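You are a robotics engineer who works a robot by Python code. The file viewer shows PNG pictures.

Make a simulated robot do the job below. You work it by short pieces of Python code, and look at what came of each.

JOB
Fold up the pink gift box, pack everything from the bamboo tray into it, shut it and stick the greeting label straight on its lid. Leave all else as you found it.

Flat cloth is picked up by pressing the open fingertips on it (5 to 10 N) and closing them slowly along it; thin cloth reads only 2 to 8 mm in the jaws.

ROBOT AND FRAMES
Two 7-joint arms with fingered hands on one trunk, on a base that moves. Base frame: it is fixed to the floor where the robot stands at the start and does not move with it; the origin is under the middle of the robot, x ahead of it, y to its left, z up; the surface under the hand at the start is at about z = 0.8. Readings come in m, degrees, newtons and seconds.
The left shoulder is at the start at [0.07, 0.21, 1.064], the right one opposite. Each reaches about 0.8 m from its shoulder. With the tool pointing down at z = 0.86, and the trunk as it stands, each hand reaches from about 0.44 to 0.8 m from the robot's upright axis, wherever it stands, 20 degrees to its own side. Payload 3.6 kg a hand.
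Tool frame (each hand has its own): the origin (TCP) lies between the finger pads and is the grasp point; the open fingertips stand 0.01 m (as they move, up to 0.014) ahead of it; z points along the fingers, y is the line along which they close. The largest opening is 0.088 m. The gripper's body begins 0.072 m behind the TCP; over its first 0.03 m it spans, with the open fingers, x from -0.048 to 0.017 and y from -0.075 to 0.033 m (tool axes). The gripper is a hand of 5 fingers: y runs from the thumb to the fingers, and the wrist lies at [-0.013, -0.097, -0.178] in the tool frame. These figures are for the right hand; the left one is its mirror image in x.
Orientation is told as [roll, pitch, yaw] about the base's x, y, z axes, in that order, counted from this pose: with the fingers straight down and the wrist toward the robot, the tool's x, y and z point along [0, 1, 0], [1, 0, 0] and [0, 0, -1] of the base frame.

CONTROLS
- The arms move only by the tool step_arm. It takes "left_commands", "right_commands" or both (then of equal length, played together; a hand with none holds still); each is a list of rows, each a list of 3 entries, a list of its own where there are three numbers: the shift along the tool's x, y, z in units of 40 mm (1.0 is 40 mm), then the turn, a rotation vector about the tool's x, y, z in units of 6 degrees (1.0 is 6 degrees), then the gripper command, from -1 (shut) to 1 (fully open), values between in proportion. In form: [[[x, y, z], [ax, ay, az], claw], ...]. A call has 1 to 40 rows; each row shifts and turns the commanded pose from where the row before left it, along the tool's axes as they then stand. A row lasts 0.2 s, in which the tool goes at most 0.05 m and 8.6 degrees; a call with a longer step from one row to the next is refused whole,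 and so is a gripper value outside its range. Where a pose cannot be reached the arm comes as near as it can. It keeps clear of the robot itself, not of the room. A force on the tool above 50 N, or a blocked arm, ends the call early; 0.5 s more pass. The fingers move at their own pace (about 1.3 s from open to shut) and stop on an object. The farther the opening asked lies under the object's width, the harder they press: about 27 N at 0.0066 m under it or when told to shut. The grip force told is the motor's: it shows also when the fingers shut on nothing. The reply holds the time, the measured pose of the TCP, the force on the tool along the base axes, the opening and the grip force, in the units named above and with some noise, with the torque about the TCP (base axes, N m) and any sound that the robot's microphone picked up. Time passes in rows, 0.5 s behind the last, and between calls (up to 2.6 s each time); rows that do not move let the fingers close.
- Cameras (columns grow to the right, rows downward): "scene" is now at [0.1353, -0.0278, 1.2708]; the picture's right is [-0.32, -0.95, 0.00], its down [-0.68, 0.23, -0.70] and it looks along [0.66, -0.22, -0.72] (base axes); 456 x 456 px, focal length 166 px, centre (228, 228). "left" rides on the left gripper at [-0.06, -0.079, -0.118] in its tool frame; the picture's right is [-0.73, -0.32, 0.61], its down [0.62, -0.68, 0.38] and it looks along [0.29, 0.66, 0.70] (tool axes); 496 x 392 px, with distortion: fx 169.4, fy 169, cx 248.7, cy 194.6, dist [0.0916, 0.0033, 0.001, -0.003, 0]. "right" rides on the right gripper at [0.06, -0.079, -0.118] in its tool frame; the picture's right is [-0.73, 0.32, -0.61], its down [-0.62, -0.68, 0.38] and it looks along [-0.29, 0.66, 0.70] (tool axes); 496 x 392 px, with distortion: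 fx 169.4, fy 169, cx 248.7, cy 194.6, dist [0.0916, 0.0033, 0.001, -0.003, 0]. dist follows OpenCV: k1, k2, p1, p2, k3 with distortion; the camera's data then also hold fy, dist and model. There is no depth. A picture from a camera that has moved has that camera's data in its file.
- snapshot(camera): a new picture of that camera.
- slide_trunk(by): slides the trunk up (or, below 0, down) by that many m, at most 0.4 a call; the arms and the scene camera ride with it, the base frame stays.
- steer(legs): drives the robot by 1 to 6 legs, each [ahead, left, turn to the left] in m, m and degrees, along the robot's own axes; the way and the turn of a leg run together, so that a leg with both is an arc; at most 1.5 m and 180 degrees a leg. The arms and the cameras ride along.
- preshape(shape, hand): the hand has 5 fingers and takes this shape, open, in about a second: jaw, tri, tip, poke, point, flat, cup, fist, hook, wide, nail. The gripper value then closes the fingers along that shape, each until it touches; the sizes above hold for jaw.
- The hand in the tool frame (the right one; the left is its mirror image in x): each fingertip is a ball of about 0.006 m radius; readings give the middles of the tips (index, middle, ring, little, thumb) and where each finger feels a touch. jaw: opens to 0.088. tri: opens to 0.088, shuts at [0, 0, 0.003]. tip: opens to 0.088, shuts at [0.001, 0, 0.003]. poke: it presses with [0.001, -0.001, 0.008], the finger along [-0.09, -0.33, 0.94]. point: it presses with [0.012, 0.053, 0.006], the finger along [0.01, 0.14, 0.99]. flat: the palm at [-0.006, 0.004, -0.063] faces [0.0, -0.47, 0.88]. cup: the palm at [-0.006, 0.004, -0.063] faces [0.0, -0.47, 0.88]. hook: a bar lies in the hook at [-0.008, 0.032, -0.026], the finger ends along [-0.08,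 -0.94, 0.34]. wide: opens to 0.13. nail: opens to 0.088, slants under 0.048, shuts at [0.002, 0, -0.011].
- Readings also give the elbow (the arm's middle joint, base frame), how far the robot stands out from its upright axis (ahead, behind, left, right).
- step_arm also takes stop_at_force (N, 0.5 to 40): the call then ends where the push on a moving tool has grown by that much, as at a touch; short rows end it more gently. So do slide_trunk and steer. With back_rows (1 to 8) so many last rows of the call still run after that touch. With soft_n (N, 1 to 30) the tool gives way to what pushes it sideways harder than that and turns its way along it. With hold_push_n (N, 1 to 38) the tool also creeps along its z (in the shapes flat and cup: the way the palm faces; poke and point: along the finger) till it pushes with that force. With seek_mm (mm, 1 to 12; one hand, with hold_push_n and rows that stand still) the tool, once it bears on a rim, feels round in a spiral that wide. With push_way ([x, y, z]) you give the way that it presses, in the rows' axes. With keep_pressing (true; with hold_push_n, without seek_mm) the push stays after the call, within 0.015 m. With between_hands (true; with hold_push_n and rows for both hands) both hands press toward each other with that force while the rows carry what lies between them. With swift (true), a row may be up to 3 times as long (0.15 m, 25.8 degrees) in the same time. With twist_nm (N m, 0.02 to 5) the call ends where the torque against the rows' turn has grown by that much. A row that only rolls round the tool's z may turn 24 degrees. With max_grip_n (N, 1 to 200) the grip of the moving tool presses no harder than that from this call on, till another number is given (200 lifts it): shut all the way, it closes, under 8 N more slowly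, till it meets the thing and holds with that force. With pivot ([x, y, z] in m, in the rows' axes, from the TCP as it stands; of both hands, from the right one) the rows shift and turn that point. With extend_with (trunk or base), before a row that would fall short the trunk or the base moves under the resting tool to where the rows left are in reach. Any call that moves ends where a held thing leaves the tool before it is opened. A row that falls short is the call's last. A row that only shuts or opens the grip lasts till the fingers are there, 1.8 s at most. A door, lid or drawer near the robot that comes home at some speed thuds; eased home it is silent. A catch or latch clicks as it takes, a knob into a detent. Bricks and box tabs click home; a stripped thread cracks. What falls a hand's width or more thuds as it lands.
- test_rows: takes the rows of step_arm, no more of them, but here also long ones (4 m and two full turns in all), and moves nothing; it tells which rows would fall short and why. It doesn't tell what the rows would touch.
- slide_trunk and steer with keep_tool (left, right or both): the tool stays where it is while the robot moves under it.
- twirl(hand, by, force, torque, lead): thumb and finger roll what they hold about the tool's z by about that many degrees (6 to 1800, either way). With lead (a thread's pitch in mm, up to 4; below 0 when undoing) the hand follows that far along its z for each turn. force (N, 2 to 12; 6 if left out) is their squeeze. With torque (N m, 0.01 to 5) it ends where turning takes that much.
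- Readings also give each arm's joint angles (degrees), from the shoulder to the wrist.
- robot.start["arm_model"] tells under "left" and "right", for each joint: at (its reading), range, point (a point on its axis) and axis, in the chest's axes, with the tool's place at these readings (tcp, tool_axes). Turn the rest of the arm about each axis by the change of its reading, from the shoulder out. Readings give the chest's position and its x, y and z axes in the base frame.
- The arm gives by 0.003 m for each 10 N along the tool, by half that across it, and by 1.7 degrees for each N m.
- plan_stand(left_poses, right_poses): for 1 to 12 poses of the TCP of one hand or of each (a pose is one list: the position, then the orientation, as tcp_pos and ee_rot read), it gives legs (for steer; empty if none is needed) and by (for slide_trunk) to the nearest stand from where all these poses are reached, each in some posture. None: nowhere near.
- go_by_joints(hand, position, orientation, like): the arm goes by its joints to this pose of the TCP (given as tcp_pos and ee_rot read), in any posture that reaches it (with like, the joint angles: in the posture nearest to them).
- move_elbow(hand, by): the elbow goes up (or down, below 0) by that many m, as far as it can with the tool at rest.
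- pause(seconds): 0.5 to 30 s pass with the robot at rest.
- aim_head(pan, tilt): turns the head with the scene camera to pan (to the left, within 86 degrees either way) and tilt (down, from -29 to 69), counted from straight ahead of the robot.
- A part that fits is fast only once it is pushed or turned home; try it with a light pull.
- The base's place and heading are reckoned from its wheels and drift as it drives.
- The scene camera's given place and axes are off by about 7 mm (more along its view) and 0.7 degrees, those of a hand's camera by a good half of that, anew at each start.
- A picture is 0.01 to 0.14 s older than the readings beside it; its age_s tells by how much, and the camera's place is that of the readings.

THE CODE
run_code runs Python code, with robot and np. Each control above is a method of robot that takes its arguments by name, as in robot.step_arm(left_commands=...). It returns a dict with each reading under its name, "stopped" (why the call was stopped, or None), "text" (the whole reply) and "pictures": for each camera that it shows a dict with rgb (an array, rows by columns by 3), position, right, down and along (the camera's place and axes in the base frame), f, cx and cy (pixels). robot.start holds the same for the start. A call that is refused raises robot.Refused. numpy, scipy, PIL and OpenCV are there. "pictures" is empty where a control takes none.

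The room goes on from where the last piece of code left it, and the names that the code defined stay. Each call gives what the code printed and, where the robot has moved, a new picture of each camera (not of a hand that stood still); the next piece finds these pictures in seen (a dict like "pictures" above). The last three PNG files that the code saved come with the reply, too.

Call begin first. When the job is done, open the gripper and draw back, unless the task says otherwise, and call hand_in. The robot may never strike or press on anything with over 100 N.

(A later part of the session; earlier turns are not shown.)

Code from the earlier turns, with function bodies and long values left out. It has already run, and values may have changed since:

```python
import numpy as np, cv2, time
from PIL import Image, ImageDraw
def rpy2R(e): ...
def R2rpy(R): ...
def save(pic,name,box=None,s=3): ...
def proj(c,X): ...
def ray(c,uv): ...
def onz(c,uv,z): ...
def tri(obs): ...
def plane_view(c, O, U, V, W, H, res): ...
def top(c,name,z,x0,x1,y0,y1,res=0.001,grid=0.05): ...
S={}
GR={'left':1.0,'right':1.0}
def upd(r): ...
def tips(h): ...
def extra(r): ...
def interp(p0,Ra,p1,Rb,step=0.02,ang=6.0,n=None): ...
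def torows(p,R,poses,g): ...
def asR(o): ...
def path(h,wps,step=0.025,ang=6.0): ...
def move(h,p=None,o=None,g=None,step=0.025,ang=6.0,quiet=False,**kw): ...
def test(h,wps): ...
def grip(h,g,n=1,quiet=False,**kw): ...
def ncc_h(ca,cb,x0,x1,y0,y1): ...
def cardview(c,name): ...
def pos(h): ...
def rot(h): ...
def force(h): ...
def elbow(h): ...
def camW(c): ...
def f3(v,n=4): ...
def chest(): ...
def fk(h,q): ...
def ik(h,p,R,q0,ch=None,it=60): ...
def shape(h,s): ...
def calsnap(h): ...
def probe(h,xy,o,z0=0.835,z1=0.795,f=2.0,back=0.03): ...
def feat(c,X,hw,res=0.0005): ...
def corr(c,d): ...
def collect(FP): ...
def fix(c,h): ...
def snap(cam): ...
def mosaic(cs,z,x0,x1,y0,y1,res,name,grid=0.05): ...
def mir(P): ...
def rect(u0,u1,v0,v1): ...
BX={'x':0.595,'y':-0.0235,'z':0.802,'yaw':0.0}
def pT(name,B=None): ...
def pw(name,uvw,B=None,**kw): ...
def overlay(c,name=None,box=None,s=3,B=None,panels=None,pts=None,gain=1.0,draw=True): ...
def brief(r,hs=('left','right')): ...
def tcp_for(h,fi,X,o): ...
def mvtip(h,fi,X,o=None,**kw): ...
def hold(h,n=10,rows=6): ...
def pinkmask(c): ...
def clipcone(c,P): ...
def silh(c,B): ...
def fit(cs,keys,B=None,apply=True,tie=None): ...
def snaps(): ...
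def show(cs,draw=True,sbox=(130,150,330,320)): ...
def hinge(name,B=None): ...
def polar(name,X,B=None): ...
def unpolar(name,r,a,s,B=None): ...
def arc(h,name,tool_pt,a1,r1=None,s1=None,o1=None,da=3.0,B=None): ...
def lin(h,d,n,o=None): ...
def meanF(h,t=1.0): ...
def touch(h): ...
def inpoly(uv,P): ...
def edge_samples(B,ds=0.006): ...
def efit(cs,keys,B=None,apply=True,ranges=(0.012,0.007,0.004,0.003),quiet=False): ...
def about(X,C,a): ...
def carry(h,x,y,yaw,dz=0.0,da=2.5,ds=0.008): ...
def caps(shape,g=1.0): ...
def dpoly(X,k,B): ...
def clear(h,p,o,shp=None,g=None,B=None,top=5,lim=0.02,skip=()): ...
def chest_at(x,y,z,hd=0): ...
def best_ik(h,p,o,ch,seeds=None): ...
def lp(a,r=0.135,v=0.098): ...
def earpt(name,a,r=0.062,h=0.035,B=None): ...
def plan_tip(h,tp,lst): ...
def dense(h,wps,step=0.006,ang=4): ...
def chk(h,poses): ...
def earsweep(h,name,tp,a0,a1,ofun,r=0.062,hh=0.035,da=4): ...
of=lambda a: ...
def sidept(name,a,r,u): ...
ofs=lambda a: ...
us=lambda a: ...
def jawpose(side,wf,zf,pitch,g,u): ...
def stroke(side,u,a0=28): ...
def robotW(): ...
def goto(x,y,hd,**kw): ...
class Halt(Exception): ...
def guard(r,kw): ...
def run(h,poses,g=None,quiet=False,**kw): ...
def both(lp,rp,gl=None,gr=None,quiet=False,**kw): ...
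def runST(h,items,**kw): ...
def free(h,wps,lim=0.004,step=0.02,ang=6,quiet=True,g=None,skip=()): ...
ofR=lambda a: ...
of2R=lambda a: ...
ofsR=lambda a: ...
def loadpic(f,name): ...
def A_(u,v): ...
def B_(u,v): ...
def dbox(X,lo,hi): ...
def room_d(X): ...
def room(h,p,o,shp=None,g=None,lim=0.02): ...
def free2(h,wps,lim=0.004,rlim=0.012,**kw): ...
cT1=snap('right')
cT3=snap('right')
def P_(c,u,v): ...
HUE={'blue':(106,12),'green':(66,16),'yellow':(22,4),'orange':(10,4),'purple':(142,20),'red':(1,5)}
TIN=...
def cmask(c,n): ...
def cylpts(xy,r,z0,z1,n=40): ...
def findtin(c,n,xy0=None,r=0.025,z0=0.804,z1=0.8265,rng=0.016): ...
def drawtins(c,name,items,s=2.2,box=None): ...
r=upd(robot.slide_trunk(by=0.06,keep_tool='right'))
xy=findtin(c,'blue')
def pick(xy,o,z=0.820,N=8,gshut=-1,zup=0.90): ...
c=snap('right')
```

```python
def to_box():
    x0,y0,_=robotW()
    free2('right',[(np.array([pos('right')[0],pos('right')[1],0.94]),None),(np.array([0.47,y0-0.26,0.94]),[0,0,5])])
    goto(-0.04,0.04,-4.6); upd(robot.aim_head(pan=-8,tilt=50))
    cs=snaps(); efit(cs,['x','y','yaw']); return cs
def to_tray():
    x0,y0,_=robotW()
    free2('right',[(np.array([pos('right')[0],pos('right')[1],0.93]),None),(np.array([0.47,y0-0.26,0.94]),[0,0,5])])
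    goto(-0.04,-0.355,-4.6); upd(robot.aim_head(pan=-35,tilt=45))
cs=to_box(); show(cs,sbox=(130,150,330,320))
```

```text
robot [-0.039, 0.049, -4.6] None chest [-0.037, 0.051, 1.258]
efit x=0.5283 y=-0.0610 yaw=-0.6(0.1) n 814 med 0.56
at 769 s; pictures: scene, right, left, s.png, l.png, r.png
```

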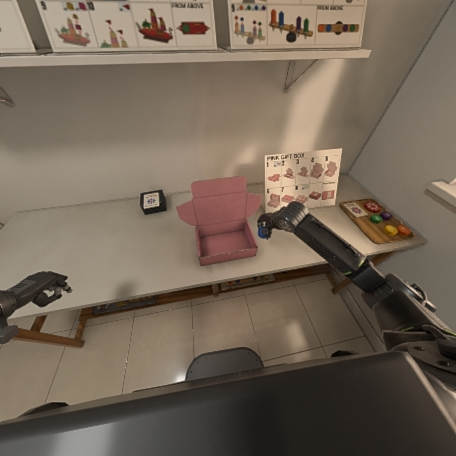

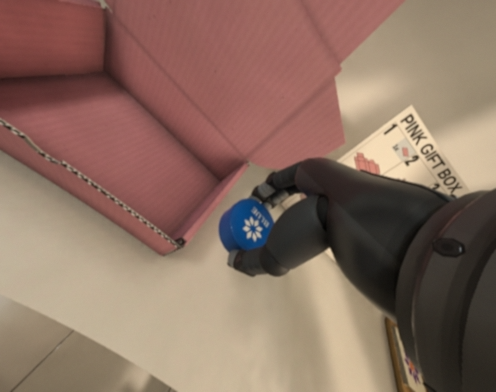

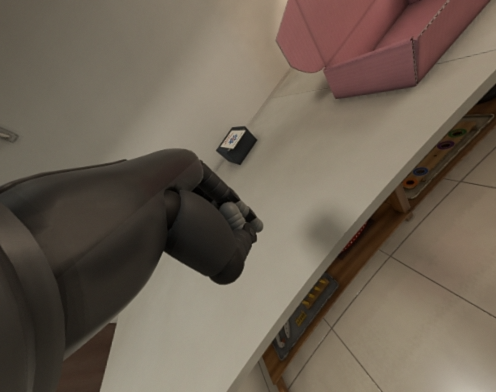

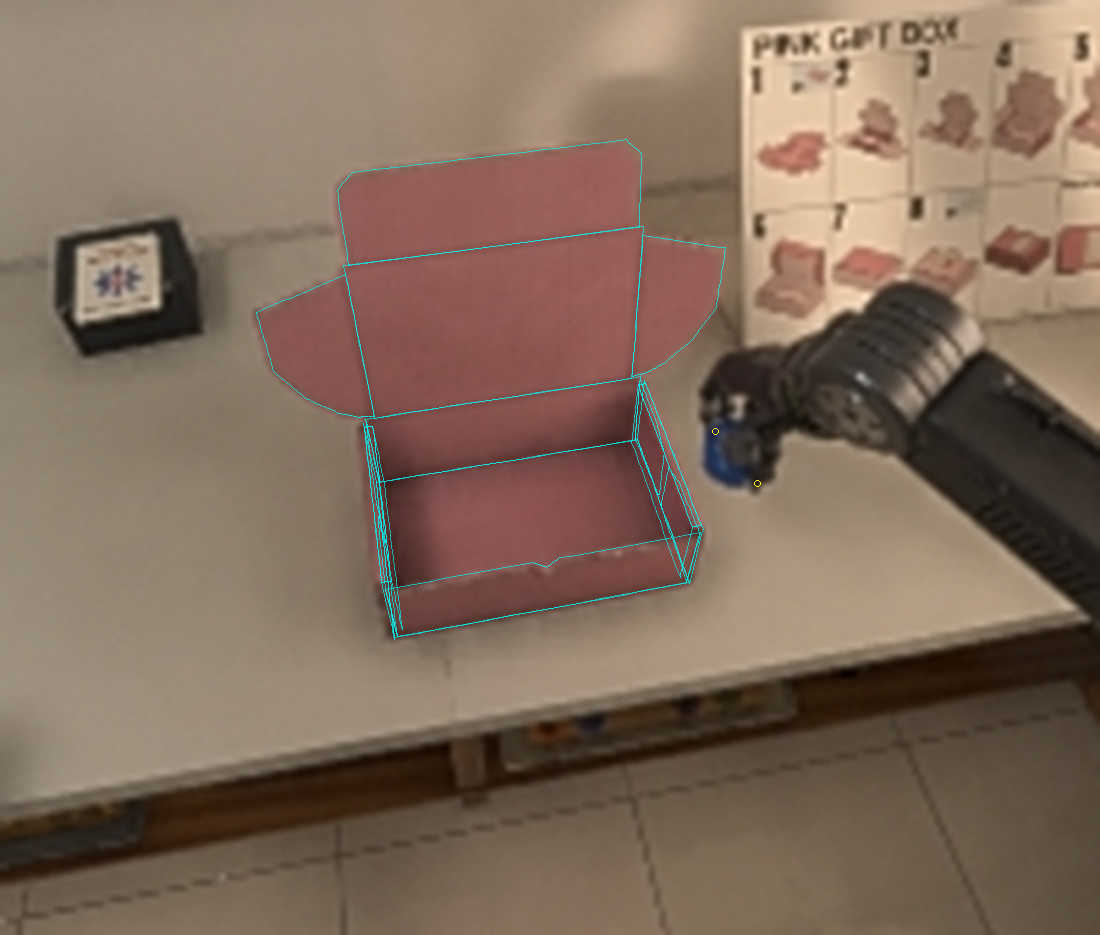

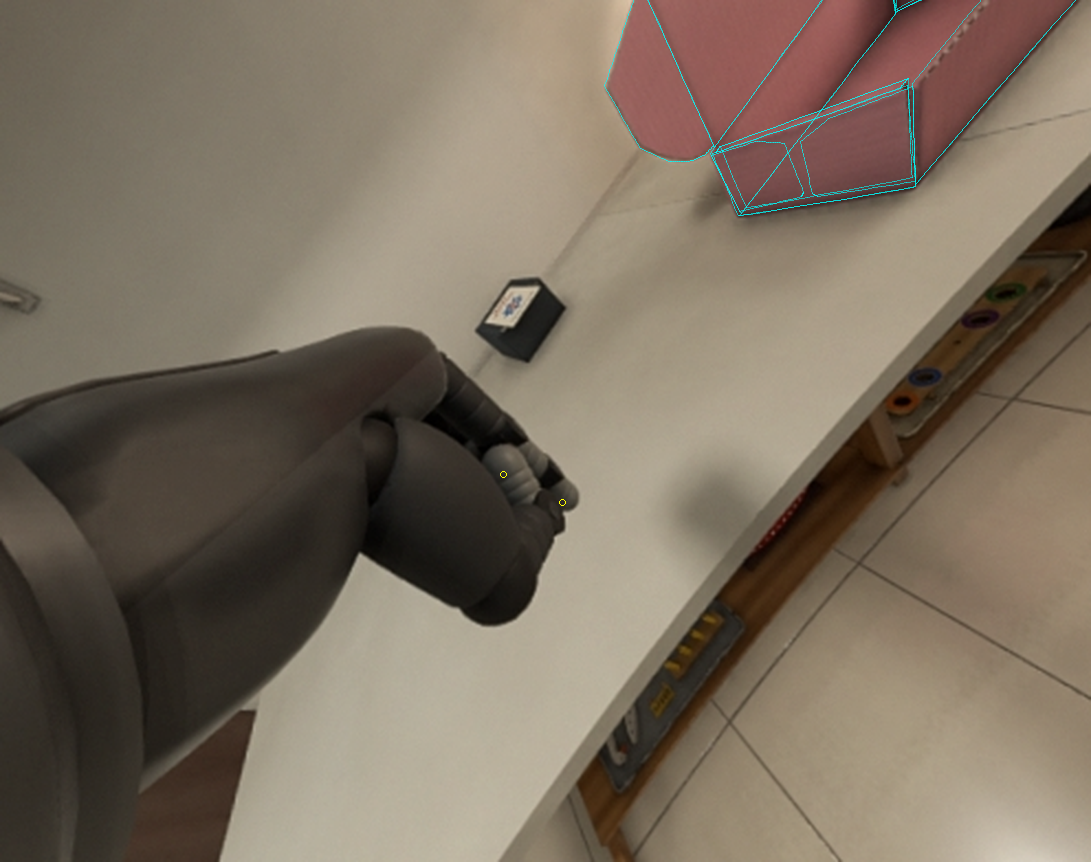

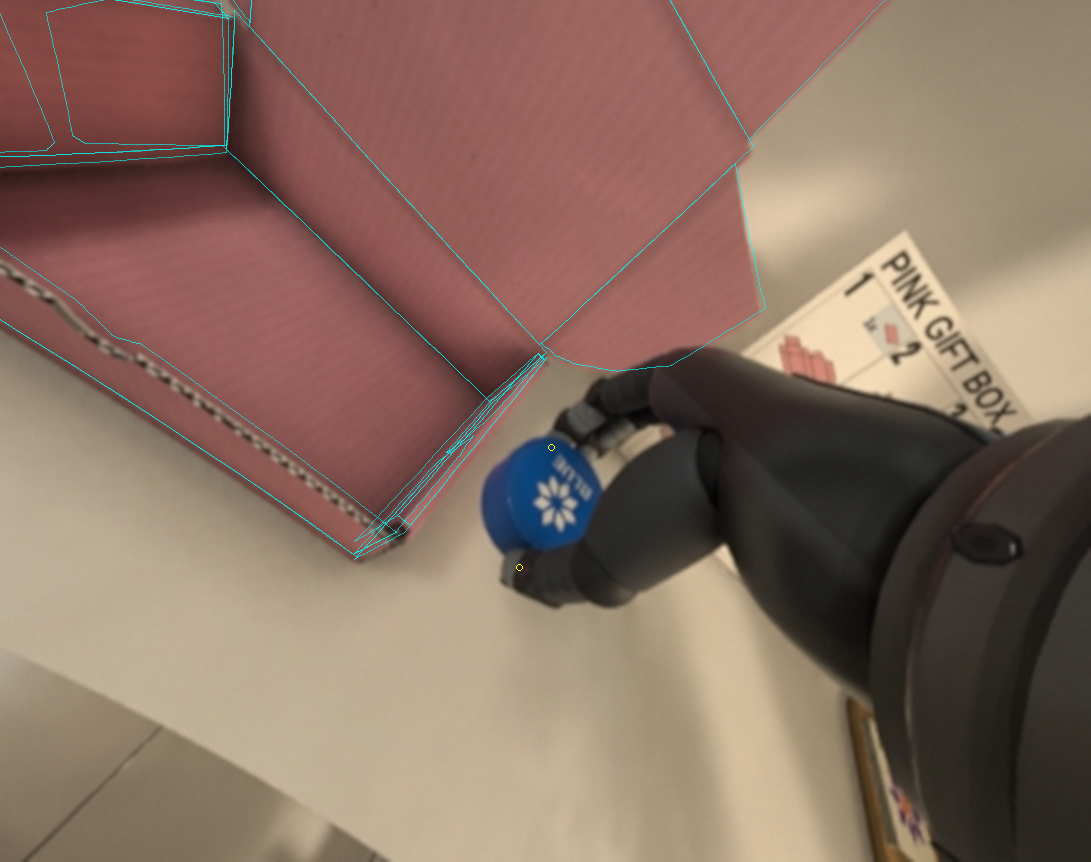

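```python
src=open('lib7.py').read().replace("if shape in('jaw',) :","if shape=='jaw' or (shape=='tri' and k<2):")
exec(src[:src.index('def dpoly')])
def bp(u,v,z): 
    X=pw('base',[u,v]); X[2]=z; return X
def place(u,v,yaw,z=0.819,gopen=0.32,o=None,gh=0.1,slide=None):
    o=o if o is not None else [0,0,yaw]; P=bp(u,v,z)
    print('clear',clear('right',P,o,g=gopen)[:3])
    Gs=GR['right']; GR['right']=gh
    try:
        ps=path('right',[(bp(min(u,0.01),v,0.935),o),(bp(u,v,0.89),o),(P+[0,0,0.012],o)],0.015,6)
        bad=[c[0] for p,R in ps for c in [clear('right',p,R,g=gh,top=1,lim=0.002)] if c]
    finally: GR['right']=Gs
    if bad: raise Halt(str(bad))
    chk('right',ps); run('right',ps,quiet=True)
    r=move('right',P-[0,0,0.006],o,step=0.002,stop_at_force=1.2,quiet=True); print('down',f3(pos('right')),r['stopped'],f3(force('right'),1))
    if slide is not None:
        move('right',bp(slide[0],slide[1],pos('right')[2]+0.0015),None,step=0.003,quiet=True); move('right',pos('right')-[0,0,0.001],None,quiet=True)
    r=grip('right',gopen,4,quiet=True); print('open',S['right_finger_gap'],touch('right'),[l for l in extra(r) if 'heard' in l])
    move('right',pos('right')+[0,0,0.025],None,step=0.006,quiet=True)
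    move('right',bp(min(u,0.01),v,0.93),None,step=0.015,quiet=True)
place(0.034,0.056,15)
cs=snaps(); efit(cs,['x','y','yaw','F']); show([cs[0],cs[2]])
```

```text
clear [(2, 'f1_1', 'B'), (6, 'f0_1', 'base'), (9, 'f0_1', 'table')]
every row is in reach
down [0.563, -0.0042, 0.8176] stopped in row 9 (right hand): the force on the tool changed by as much as was asked; the commanded pose now lies on the row's line, as far along as the tool got [0.4, 0.7, -0.3]
open 0.0589 [] []
efit x=0.5369 y=-0.0567 yaw=-3.7(0.1) F=89.8(0.2) n 788 med 0.57
at 782 s; pictures: scene, right, s.png, r.png
```

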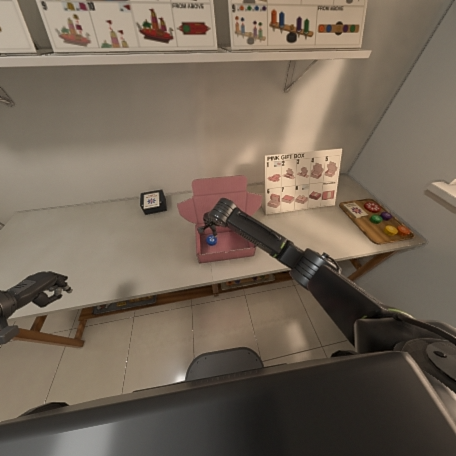

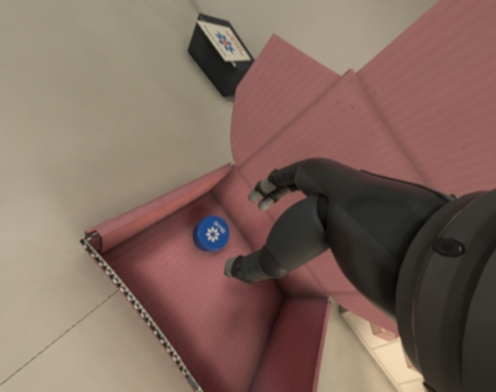

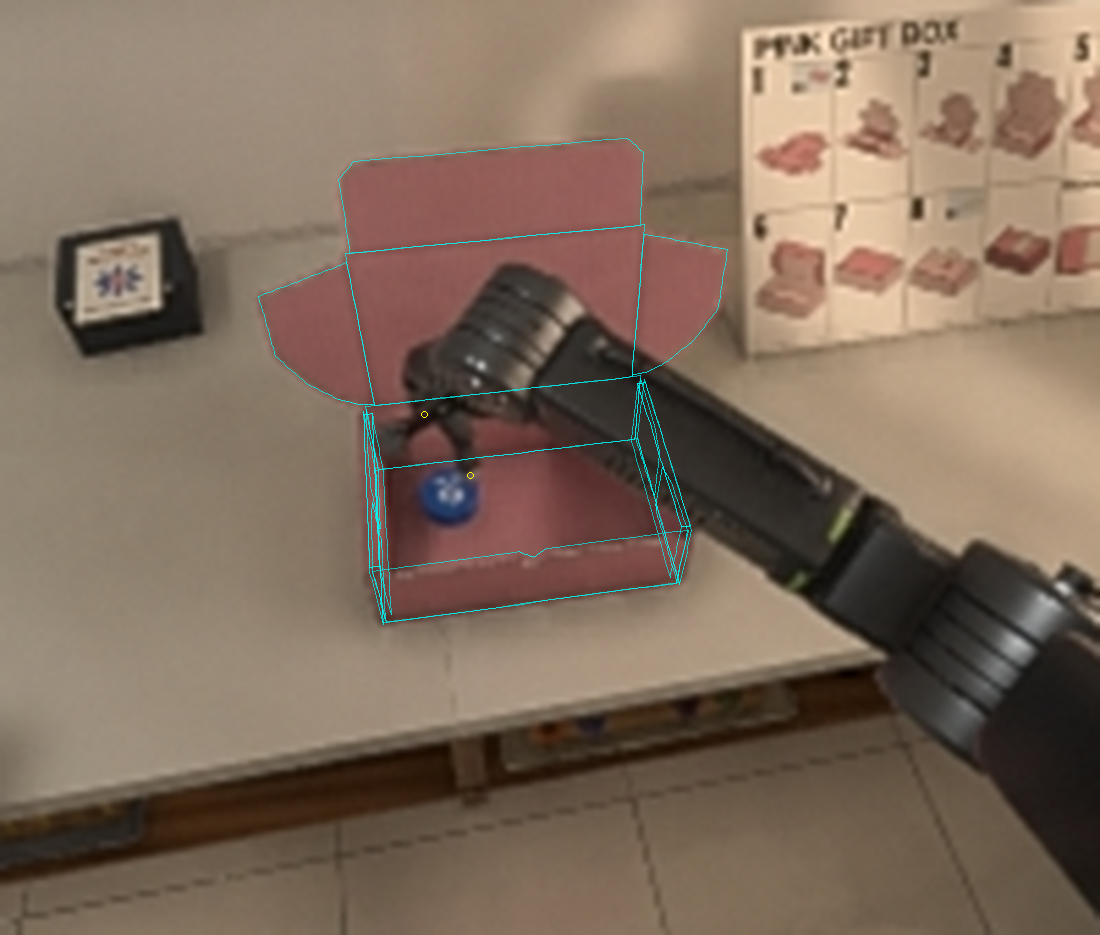

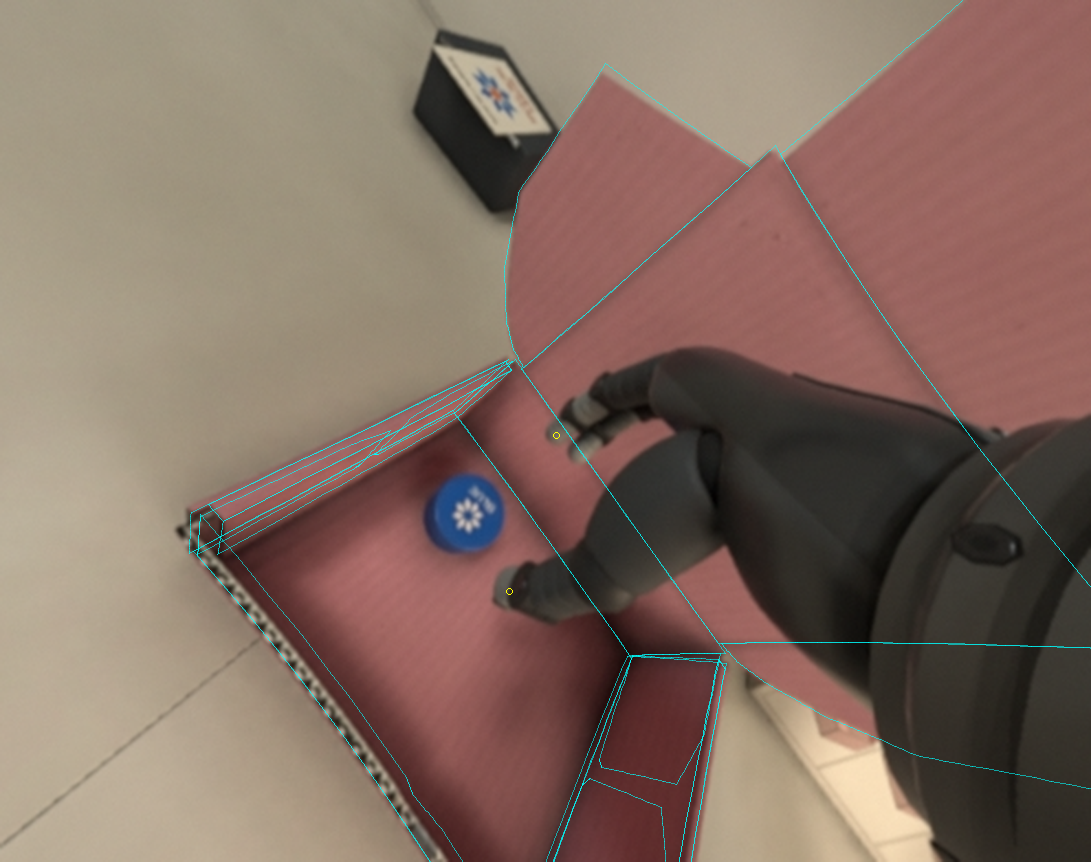

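```python
BX['F']=85.5
to_tray()
grip('right',0.42,3,quiet=True)
oY=[-8,0,-20]
free2('right',[(np.array([0.46,-0.82,0.92]),[0,0,-10]),(np.array([*TIN['yellow'],0.868])+[0,0,0],oY)])
print(room('right',np.array([*TIN['yellow'],0.82]),oY,lim=0.05),f3(elbow('right'),3),S['right_joint angles'])
def look(n,r=0.024,z=0.8265,name='a.png'):
    c=snap('right'); x,y=TIN[n]
    im=top(c,None,z,x-0.06,x+0.06,y-0.06,y+0.06,0.0002,grid=0.01); d=ImageDraw.Draw(im); R=r/0.0002; d.ellipse([300-R,300-R,300+R,300+R],outline=(255,255,255))
    im2=Image.fromarray(c['rgb']).resize((759,600),Image.LANCZOS); o=Image.new('RGB',(1360,600)); o.paste(im,(0,0)); o.paste(im2,(600,0)); o.save(name); return c
c=look('yellow')
```

```text
robot [-0.038, -0.346, -4.5] None chest [-0.037, -0.349, 1.259]
[] [0.064, -0.831, 1.118] [18.1, 62.6, -30.8, 83.8, 37.7, -48.4, 33.6]
at 794 s; pictures: scene, right, left, a.png
```

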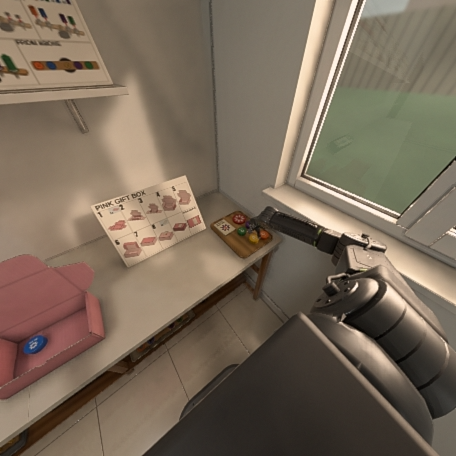

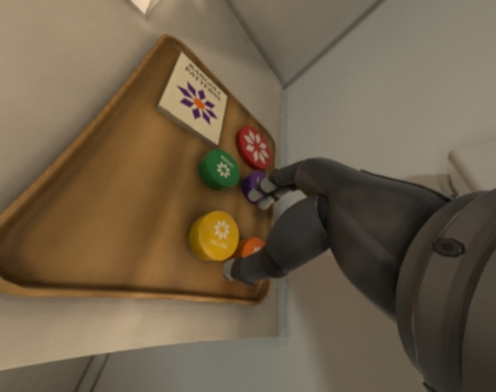

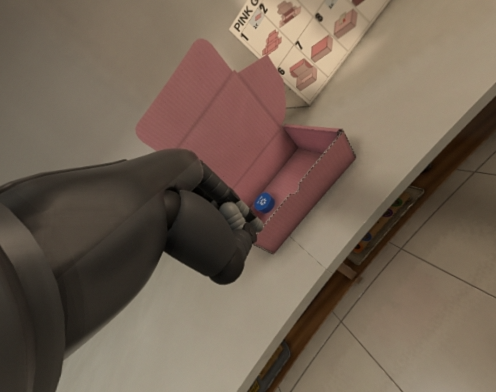

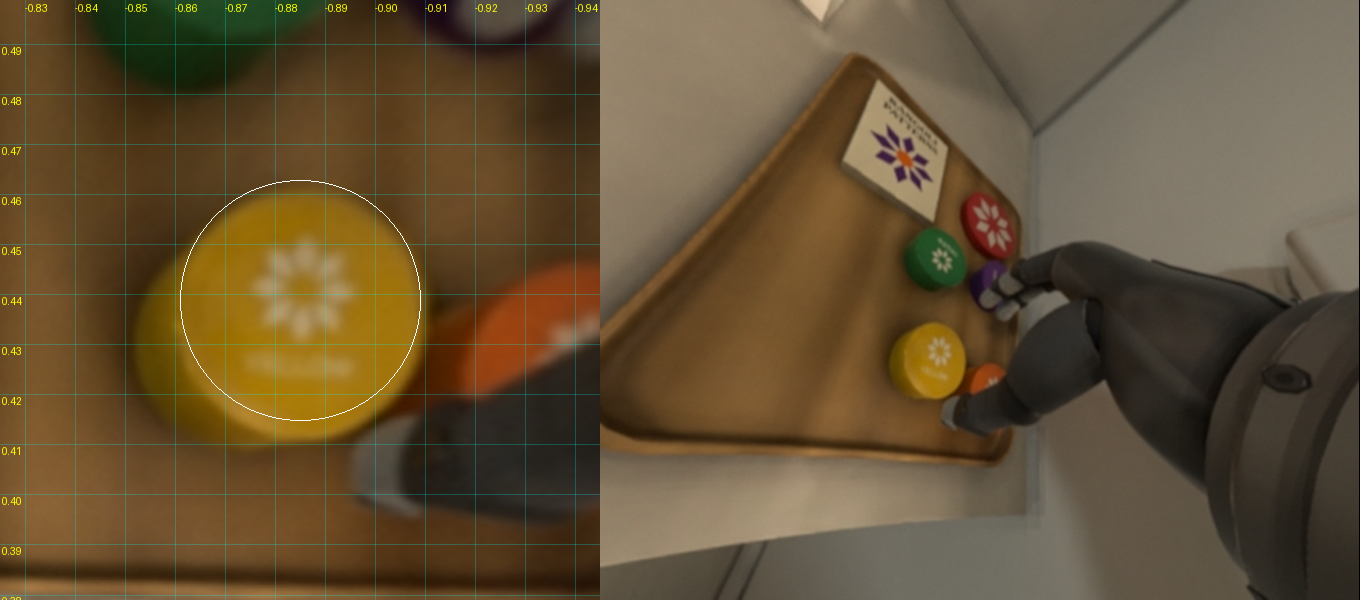

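```python
print(room('right',np.array([0.436,-0.885,0.82]),[0,0,-20],lim=0.05),room('right',np.array([0.436,-0.885,0.9]),[0,0,-20],lim=0.05))
pick([0.4365,-0.885],[0,0,-20],zup=0.89)
assert 0.038<S['right_finger_gap']<0.05
cs=to_box(); show([cs[0],cs[2]])
```

```text
[(46, 'wrist', 'sill')] [(34, 'palm2', 'sill')]
down [0.4368, -0.8848, 0.8192] None []
gap 0.0423 gf 8.3 ['right_touch: [[0.0062, 0.0232, 0.0022], [-0.007, 0.0232, 0.0015], -, -, [0.0017, -0.0249, 0.0017]]'] [-0.04, 0.03, -0.23]
up gap 0.0415 gf 8.2 ['right_touch: [[0.0056, 0.0228, 0.0028], [-0.0068, 0.0235, 0.003], -, -, [0.0016, -0.024, 0.0017]]'] [-0.14, -0.24, -0.4]
robot [-0.041, 0.046, -4.5] None chest [-0.038, 0.045, 1.259]
efit x=0.5390 y=-0.0541 yaw=-3.1(0.1) n 866 med 0.6
at 814 s; pictures: scene, right, left, s.png, r.png
```

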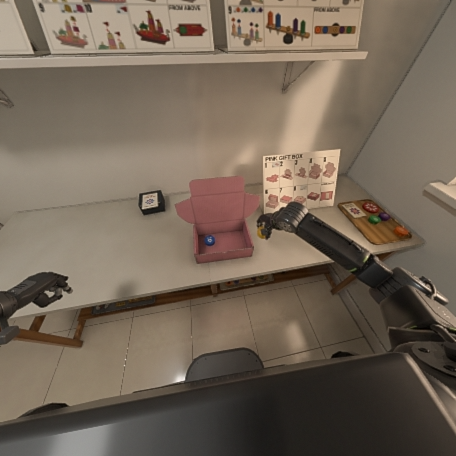

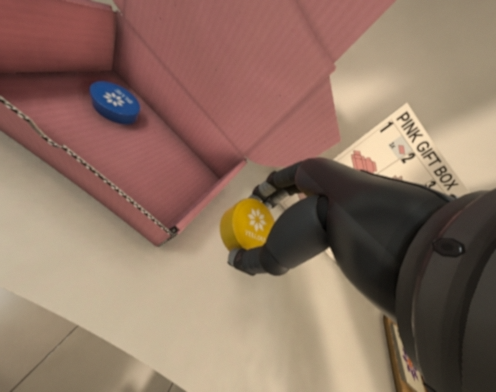

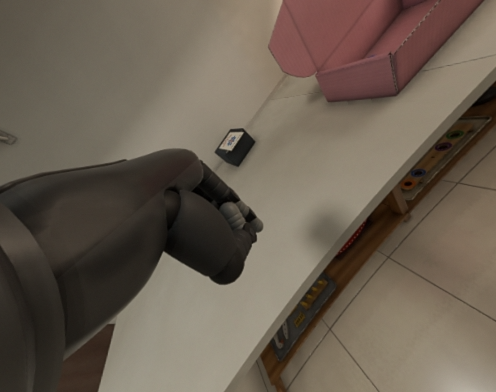

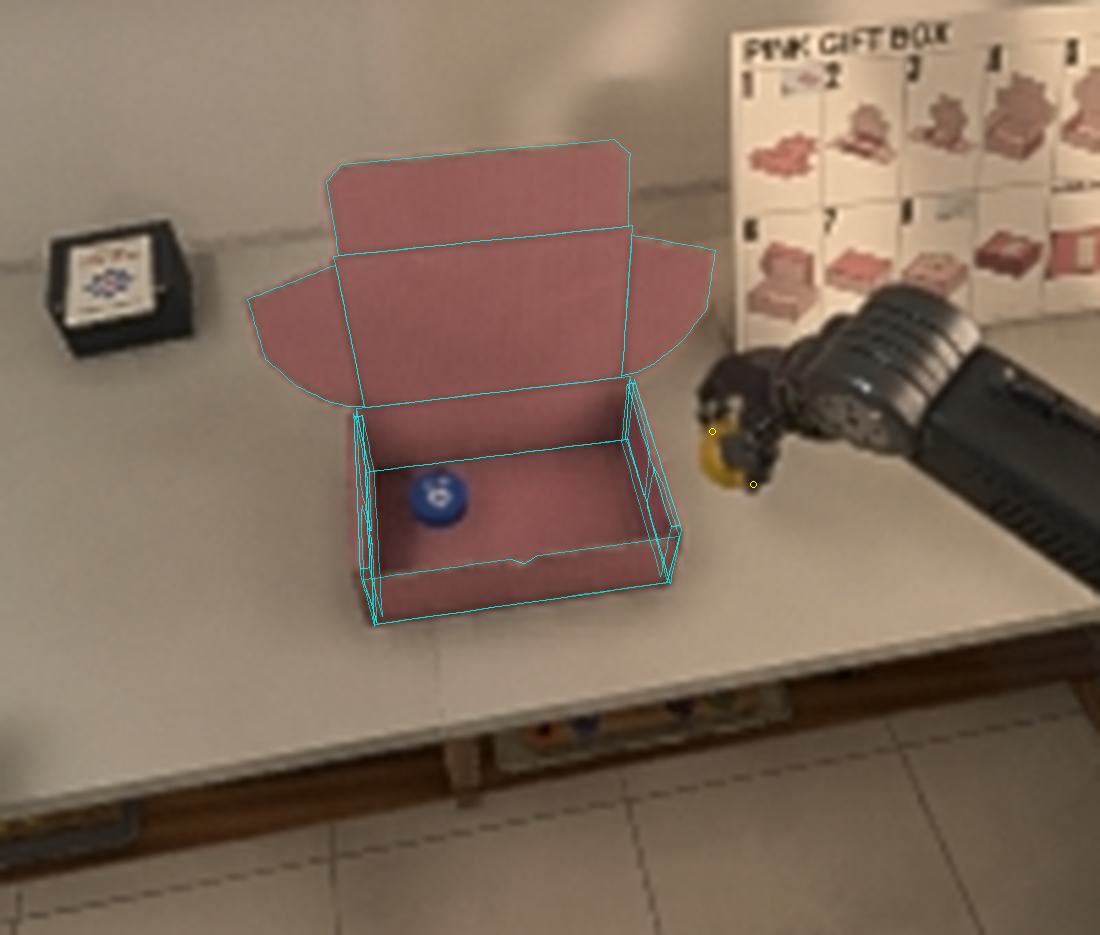

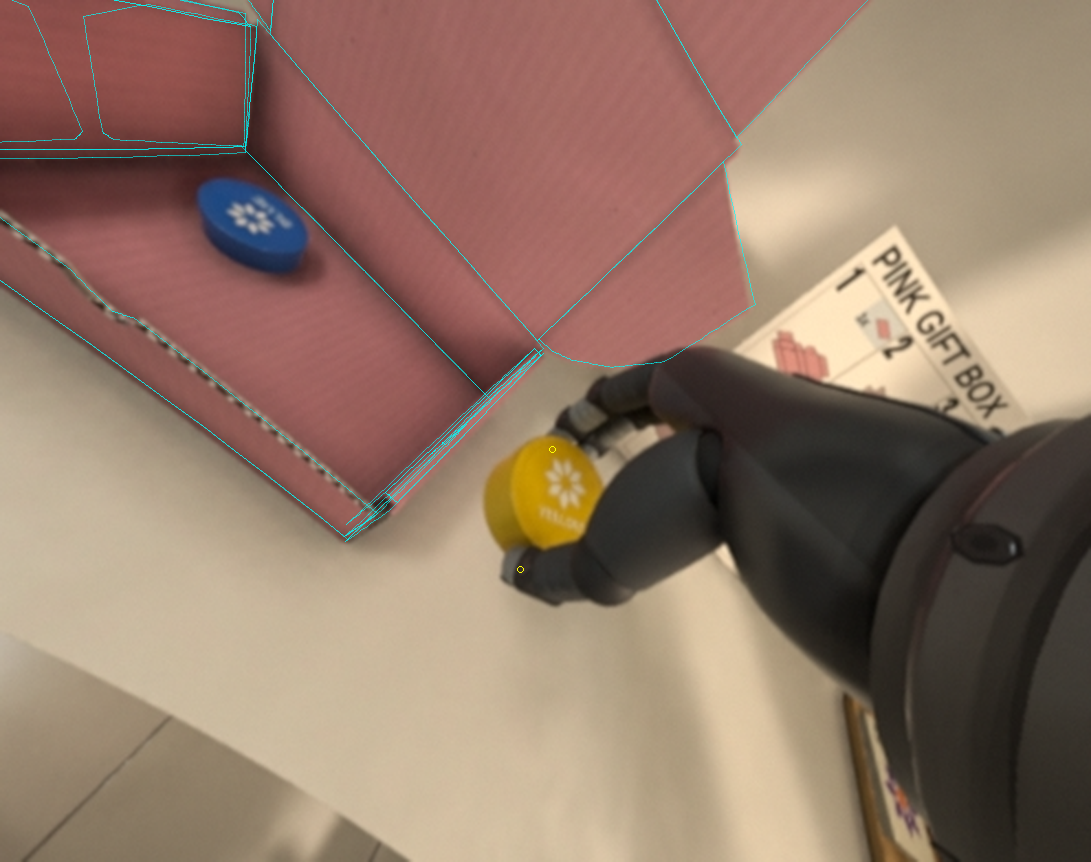

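```python
def boxuv(X):
    R,t=pT('base'); return (R.T@(np.array(X)-t))[:2]
def boxtop(c,name,z=0.826):
    R,t=pT('base'); O=t+0.09*R[:,0]+0.13*R[:,1]; O[2]=z
    im=Image.fromarray(plane_view(c,O,-R[:,1],-R[:,0],0.26,0.18,0.00025)); d=ImageDraw.Draw(im,'RGBA')
    for u in np.arange(-0.08,0.081,0.02): r=(0.09-u)/0.00025; d.line([0,r,im.width,r],fill=(0,255,255,70)); d.text((2,r),'%.2f'%u,fill=(255,255,0))
    for v in np.arange(-0.12,0.121,0.02): r=(0.13-v)/0.00025; d.line([r,0,r,im.height],fill=(0,255,255,70)); d.text((r,2),'%.2f'%v,fill=(255,255,0))
    im.save(name)
print('blue',boxuv(onz(cs[2],(255/2.2,217/2.2),0.826)))
place(0.020,-0.004,10,gopen=0.25)
cs=snaps(); efit(cs,['x','y','yaw']); boxtop(cs[2],'b.png')
to_tray()
grip('right',0.42,3,quiet=True)
oG=[0,0,-20]
free2('right',[(np.array([0.48,-0.80,0.92]),[0,0,-10]),(np.array([*TIN['green'],0.868]),oG)])
c=look('green')
```

```text
blue [0.02494196 0.05758029]
clear [(6, 'f0_1', 'base'), (9, 'f0_1', 'table'), (17, 'f1_1', 'B')]
every row is in reach
down [0.5575, -0.0588, 0.8173] stopped in row 8 (right hand): the force on the tool changed by as much as was asked; the commanded pose now lies on the row's line, as far along as the tool got [-0.4, 0.1, 0.3]
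open 0.055 [] []
efit x=0.5367 y=-0.0517 yaw=-4.0(0.1) n 779 med 0.56
robot [-0.042, -0.364, -4.4] None chest [-0.037, -0.365, 1.259]
at 837 s; pictures: scene, right, left, b.png, a.png
```

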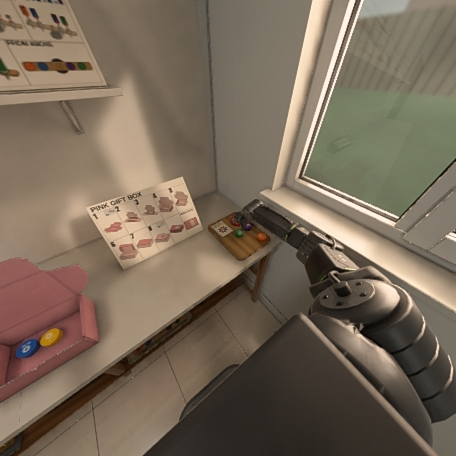

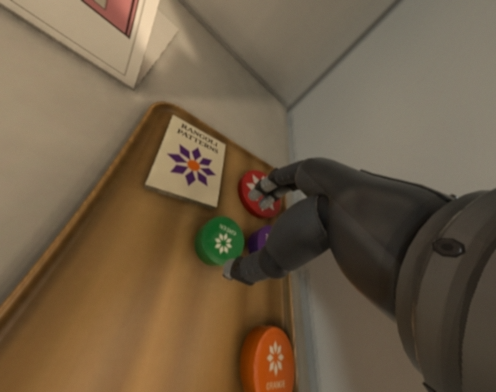

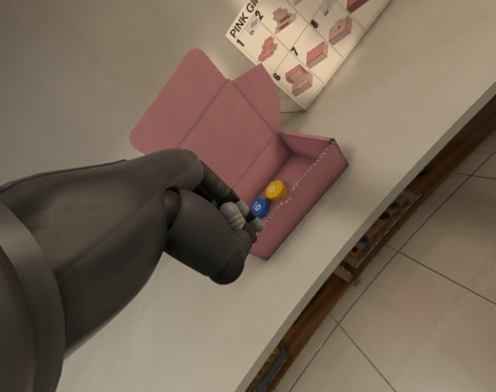

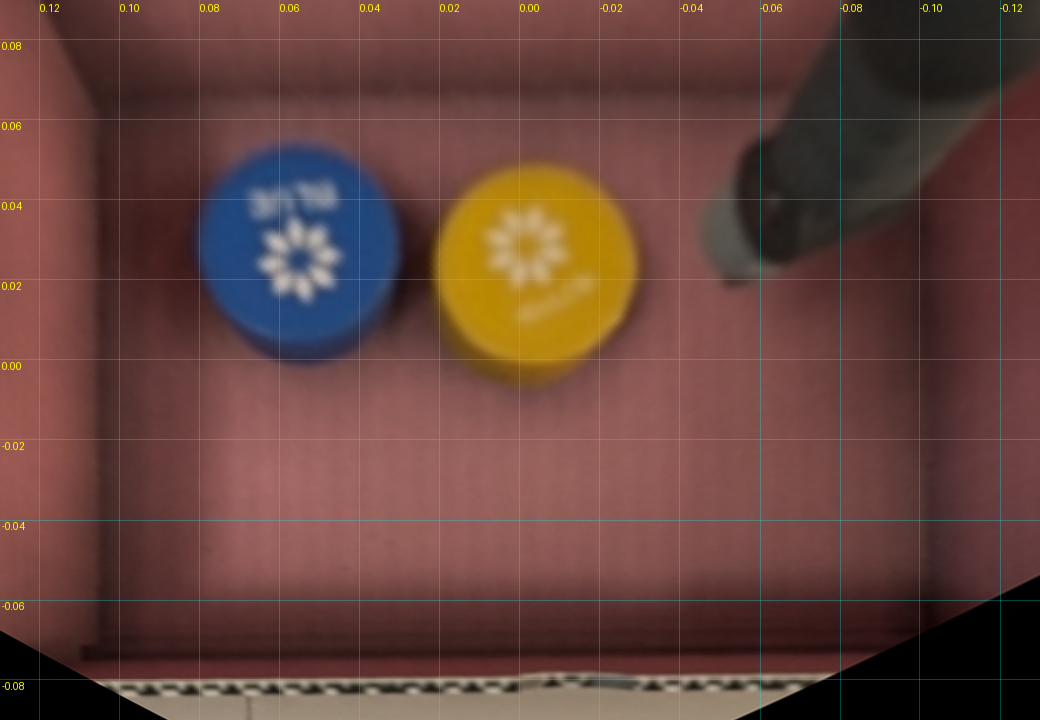

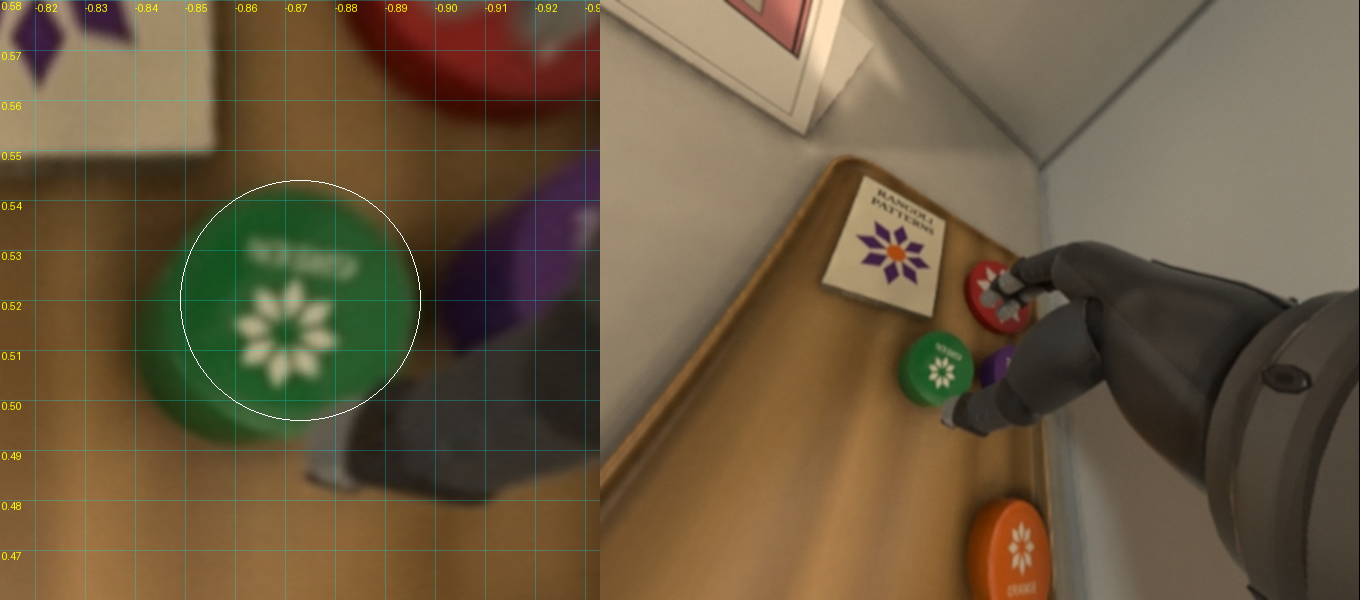

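```python
pick([0.518,-0.871],[0,0,-20],zup=0.89)
assert 0.038<S['right_finger_gap']<0.05
cs=to_box()
place(0.020,-0.058,5,gopen=0.25)
cs=snaps(); efit(cs,['x','y','yaw']); boxtop(cs[2],'b.png'); show([cs[0]])
```

```text
down [0.5197, -0.8707, 0.8189] None []
gap 0.042 gf 8.2 ['right_touch: [[0.0059, 0.0233, 0.0031], [-0.0061, 0.0235, 0.0036], -, -, [-0.0001, -0.0244, 0.0021]]'] [-0.03, -0.04, -0.03]
up gap 0.0418 gf 8.0 ['right_touch: [[0.0067, 0.0229, 0.0029], [-0.0065, 0.0242, 0.0039], -, -, [-0.0007, -0.024, 0.0017]]'] [-0.2, 0.07, -0.34]
robot [-0.038, 0.041, -4.4] None chest [-0.035, 0.039, 1.26]
efit x=0.5405 y=-0.0538 yaw=-3.2(0.1) n 901 med 0.51
clear [(6, 'f0_1', 'base'), (9, 'f0_1', 'table'), (9, 'f3_1', 'iR')]
every row is in reach
down [0.5564, -0.1122, 0.8167] stopped in row 9 (right hand): the force on the tool changed by as much as was asked; the commanded pose now lies on the row's line, as far along as the tool got [0.1, -0.3, -1.3]
open 0.0559 [] []
efit x=0.5407 y=-0.0532 yaw=-3.4(0.1) n 760 med 0.55
at 868 s; pictures: scene, right, left, b.png, s.png
```

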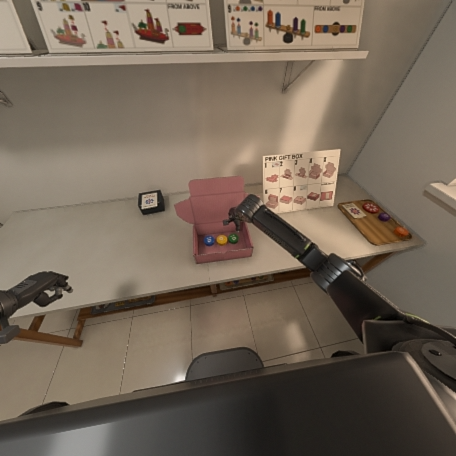

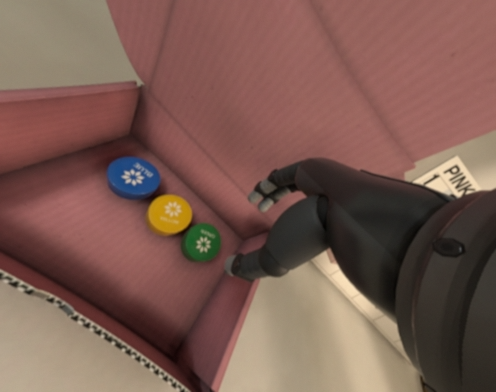

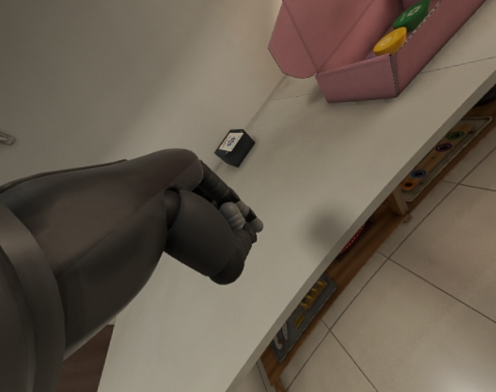

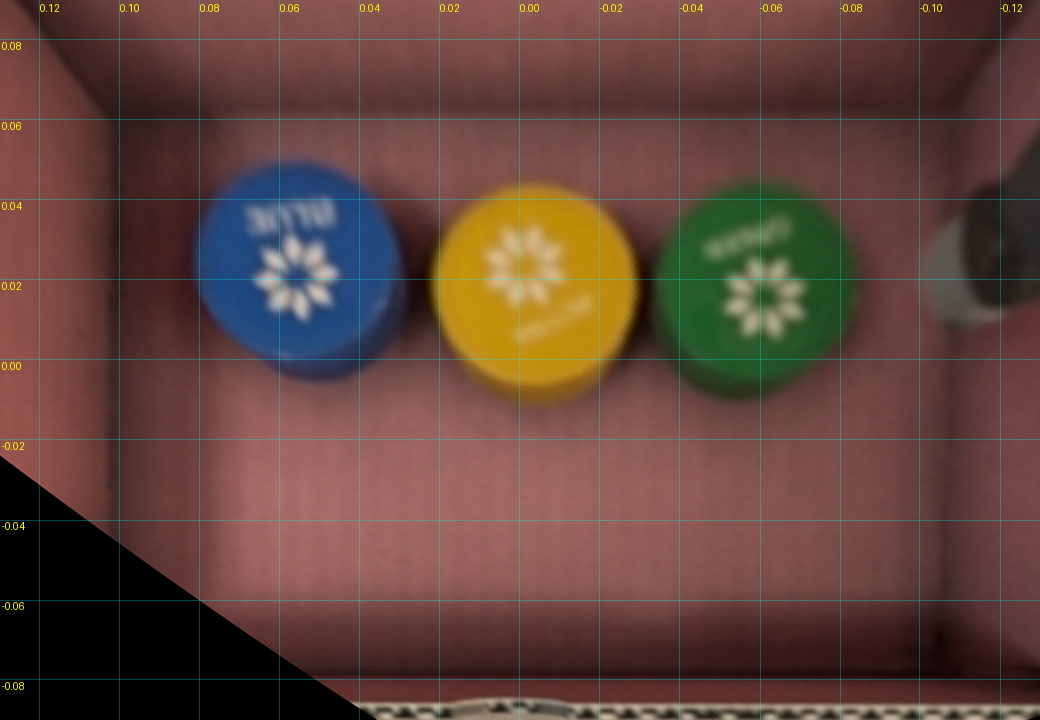

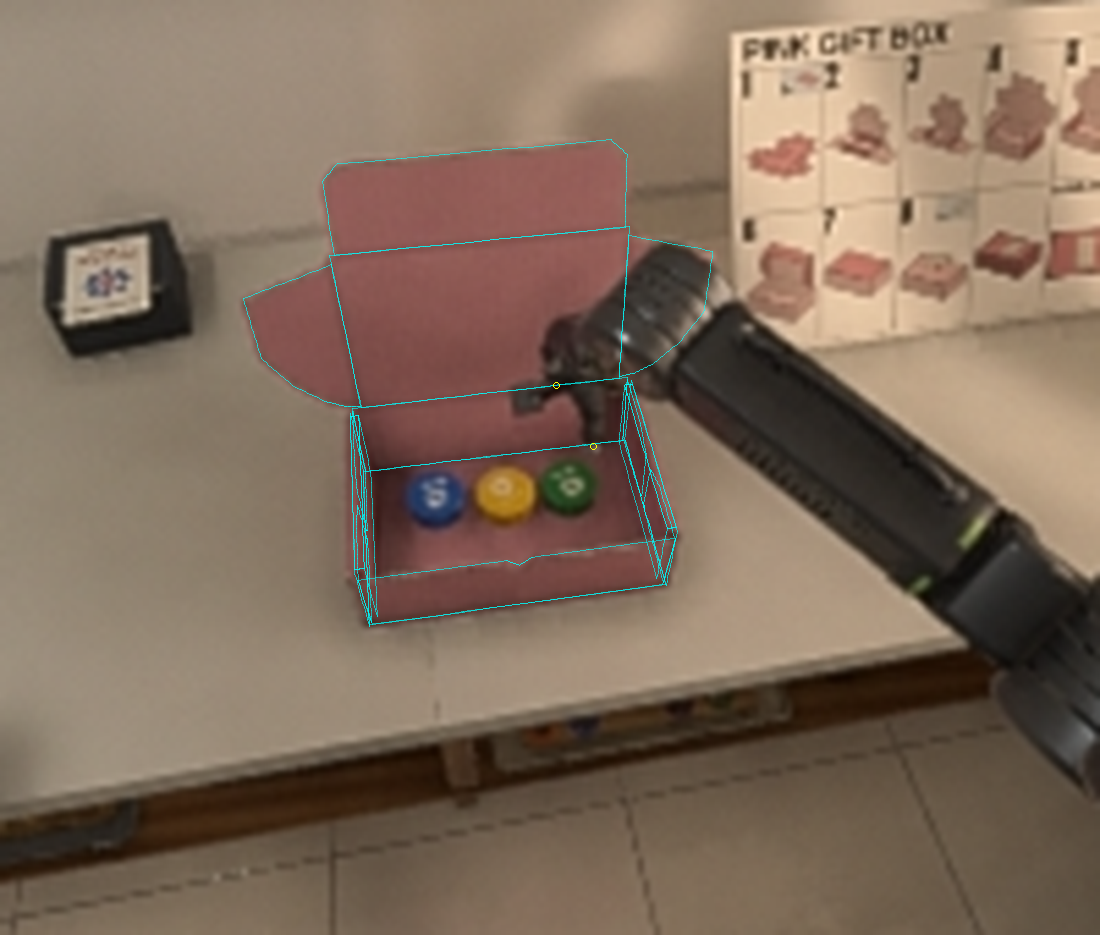

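```python
grip('right',-0.95,4,quiet=True); print(S['right_fingertips'])
oP=[0,-10,BX['yaw']]
for v in (-0.061,-0.004,0.056):
    print(clear('right',bp(-0.026,v,0.816),oP)[:3])
    free('right',[(bp(-0.024,v,0.845 if v>-0.06 else 0.9),oP),(bp(-0.026,v,0.816),oP)],lim=0.001,step=0.012)
    r=move('right',bp(0.006,v,0.816),oP,step=0.004,stop_at_force=2.5,quiet=True); print(f3(boxuv(pos('right'))),r['stopped'],touch('right'))
    move('right',bp(-0.02,v,0.822),oP,step=0.01,quiet=True); move('right',bp(-0.022,v,0.845),oP,step=0.012,quiet=True)
free('right',[(bp(-0.01,0.04,0.92),oP),(bp(0.0,-0.06,0.93),[0,0,0])])
cs=snaps(); efit(cs,['x','y','yaw']); boxtop(cs[2],'b.png')
```

```text
[[0.0073, 0.0068, 0.0024], [-0.0081, 0.007, 0.0023], [-0.0217, -0.0061, -0.0459], [-0.0311, -0.0072, -0.051], [-0.0005, -0.0077, 0.0029]]
[(2, 'th2', 'base'), (4, 'palm2', 'iR'), (5, 'palm2', 'pR')]
[0.0054, -0.0608] stopped in row 9 (right hand): the force on the tool changed by as much as was asked; the commanded pose now lies on the row's line, as far along as the tool got ['right_touch: [-, [-0.0038, 0.0275, -0.0055], -, -, [0.0025, -0.0112, 0.0096]]']
[(2, 'th2', 'base'), (5, 'th2', 'table'), (11, 'th0', 'F')]
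[0.0056, -0.0034] None ['right_touch: [-, [-0.003, 0.0256, -0.006], -, -, -]']
[(2, 'th2', 'base'), (5, 'th2', 'table'), (11, 'th0', 'F')]
[0.0065, 0.0569] None ['right_touch: [-, [-0.0045, 0.0256, -0.0046], -, -, -]']
efit x=0.5409 y=-0.0527 yaw=-4.1(0.1) n 720 med 0.62
at 894 s; pictures: scene, right, b.png
```

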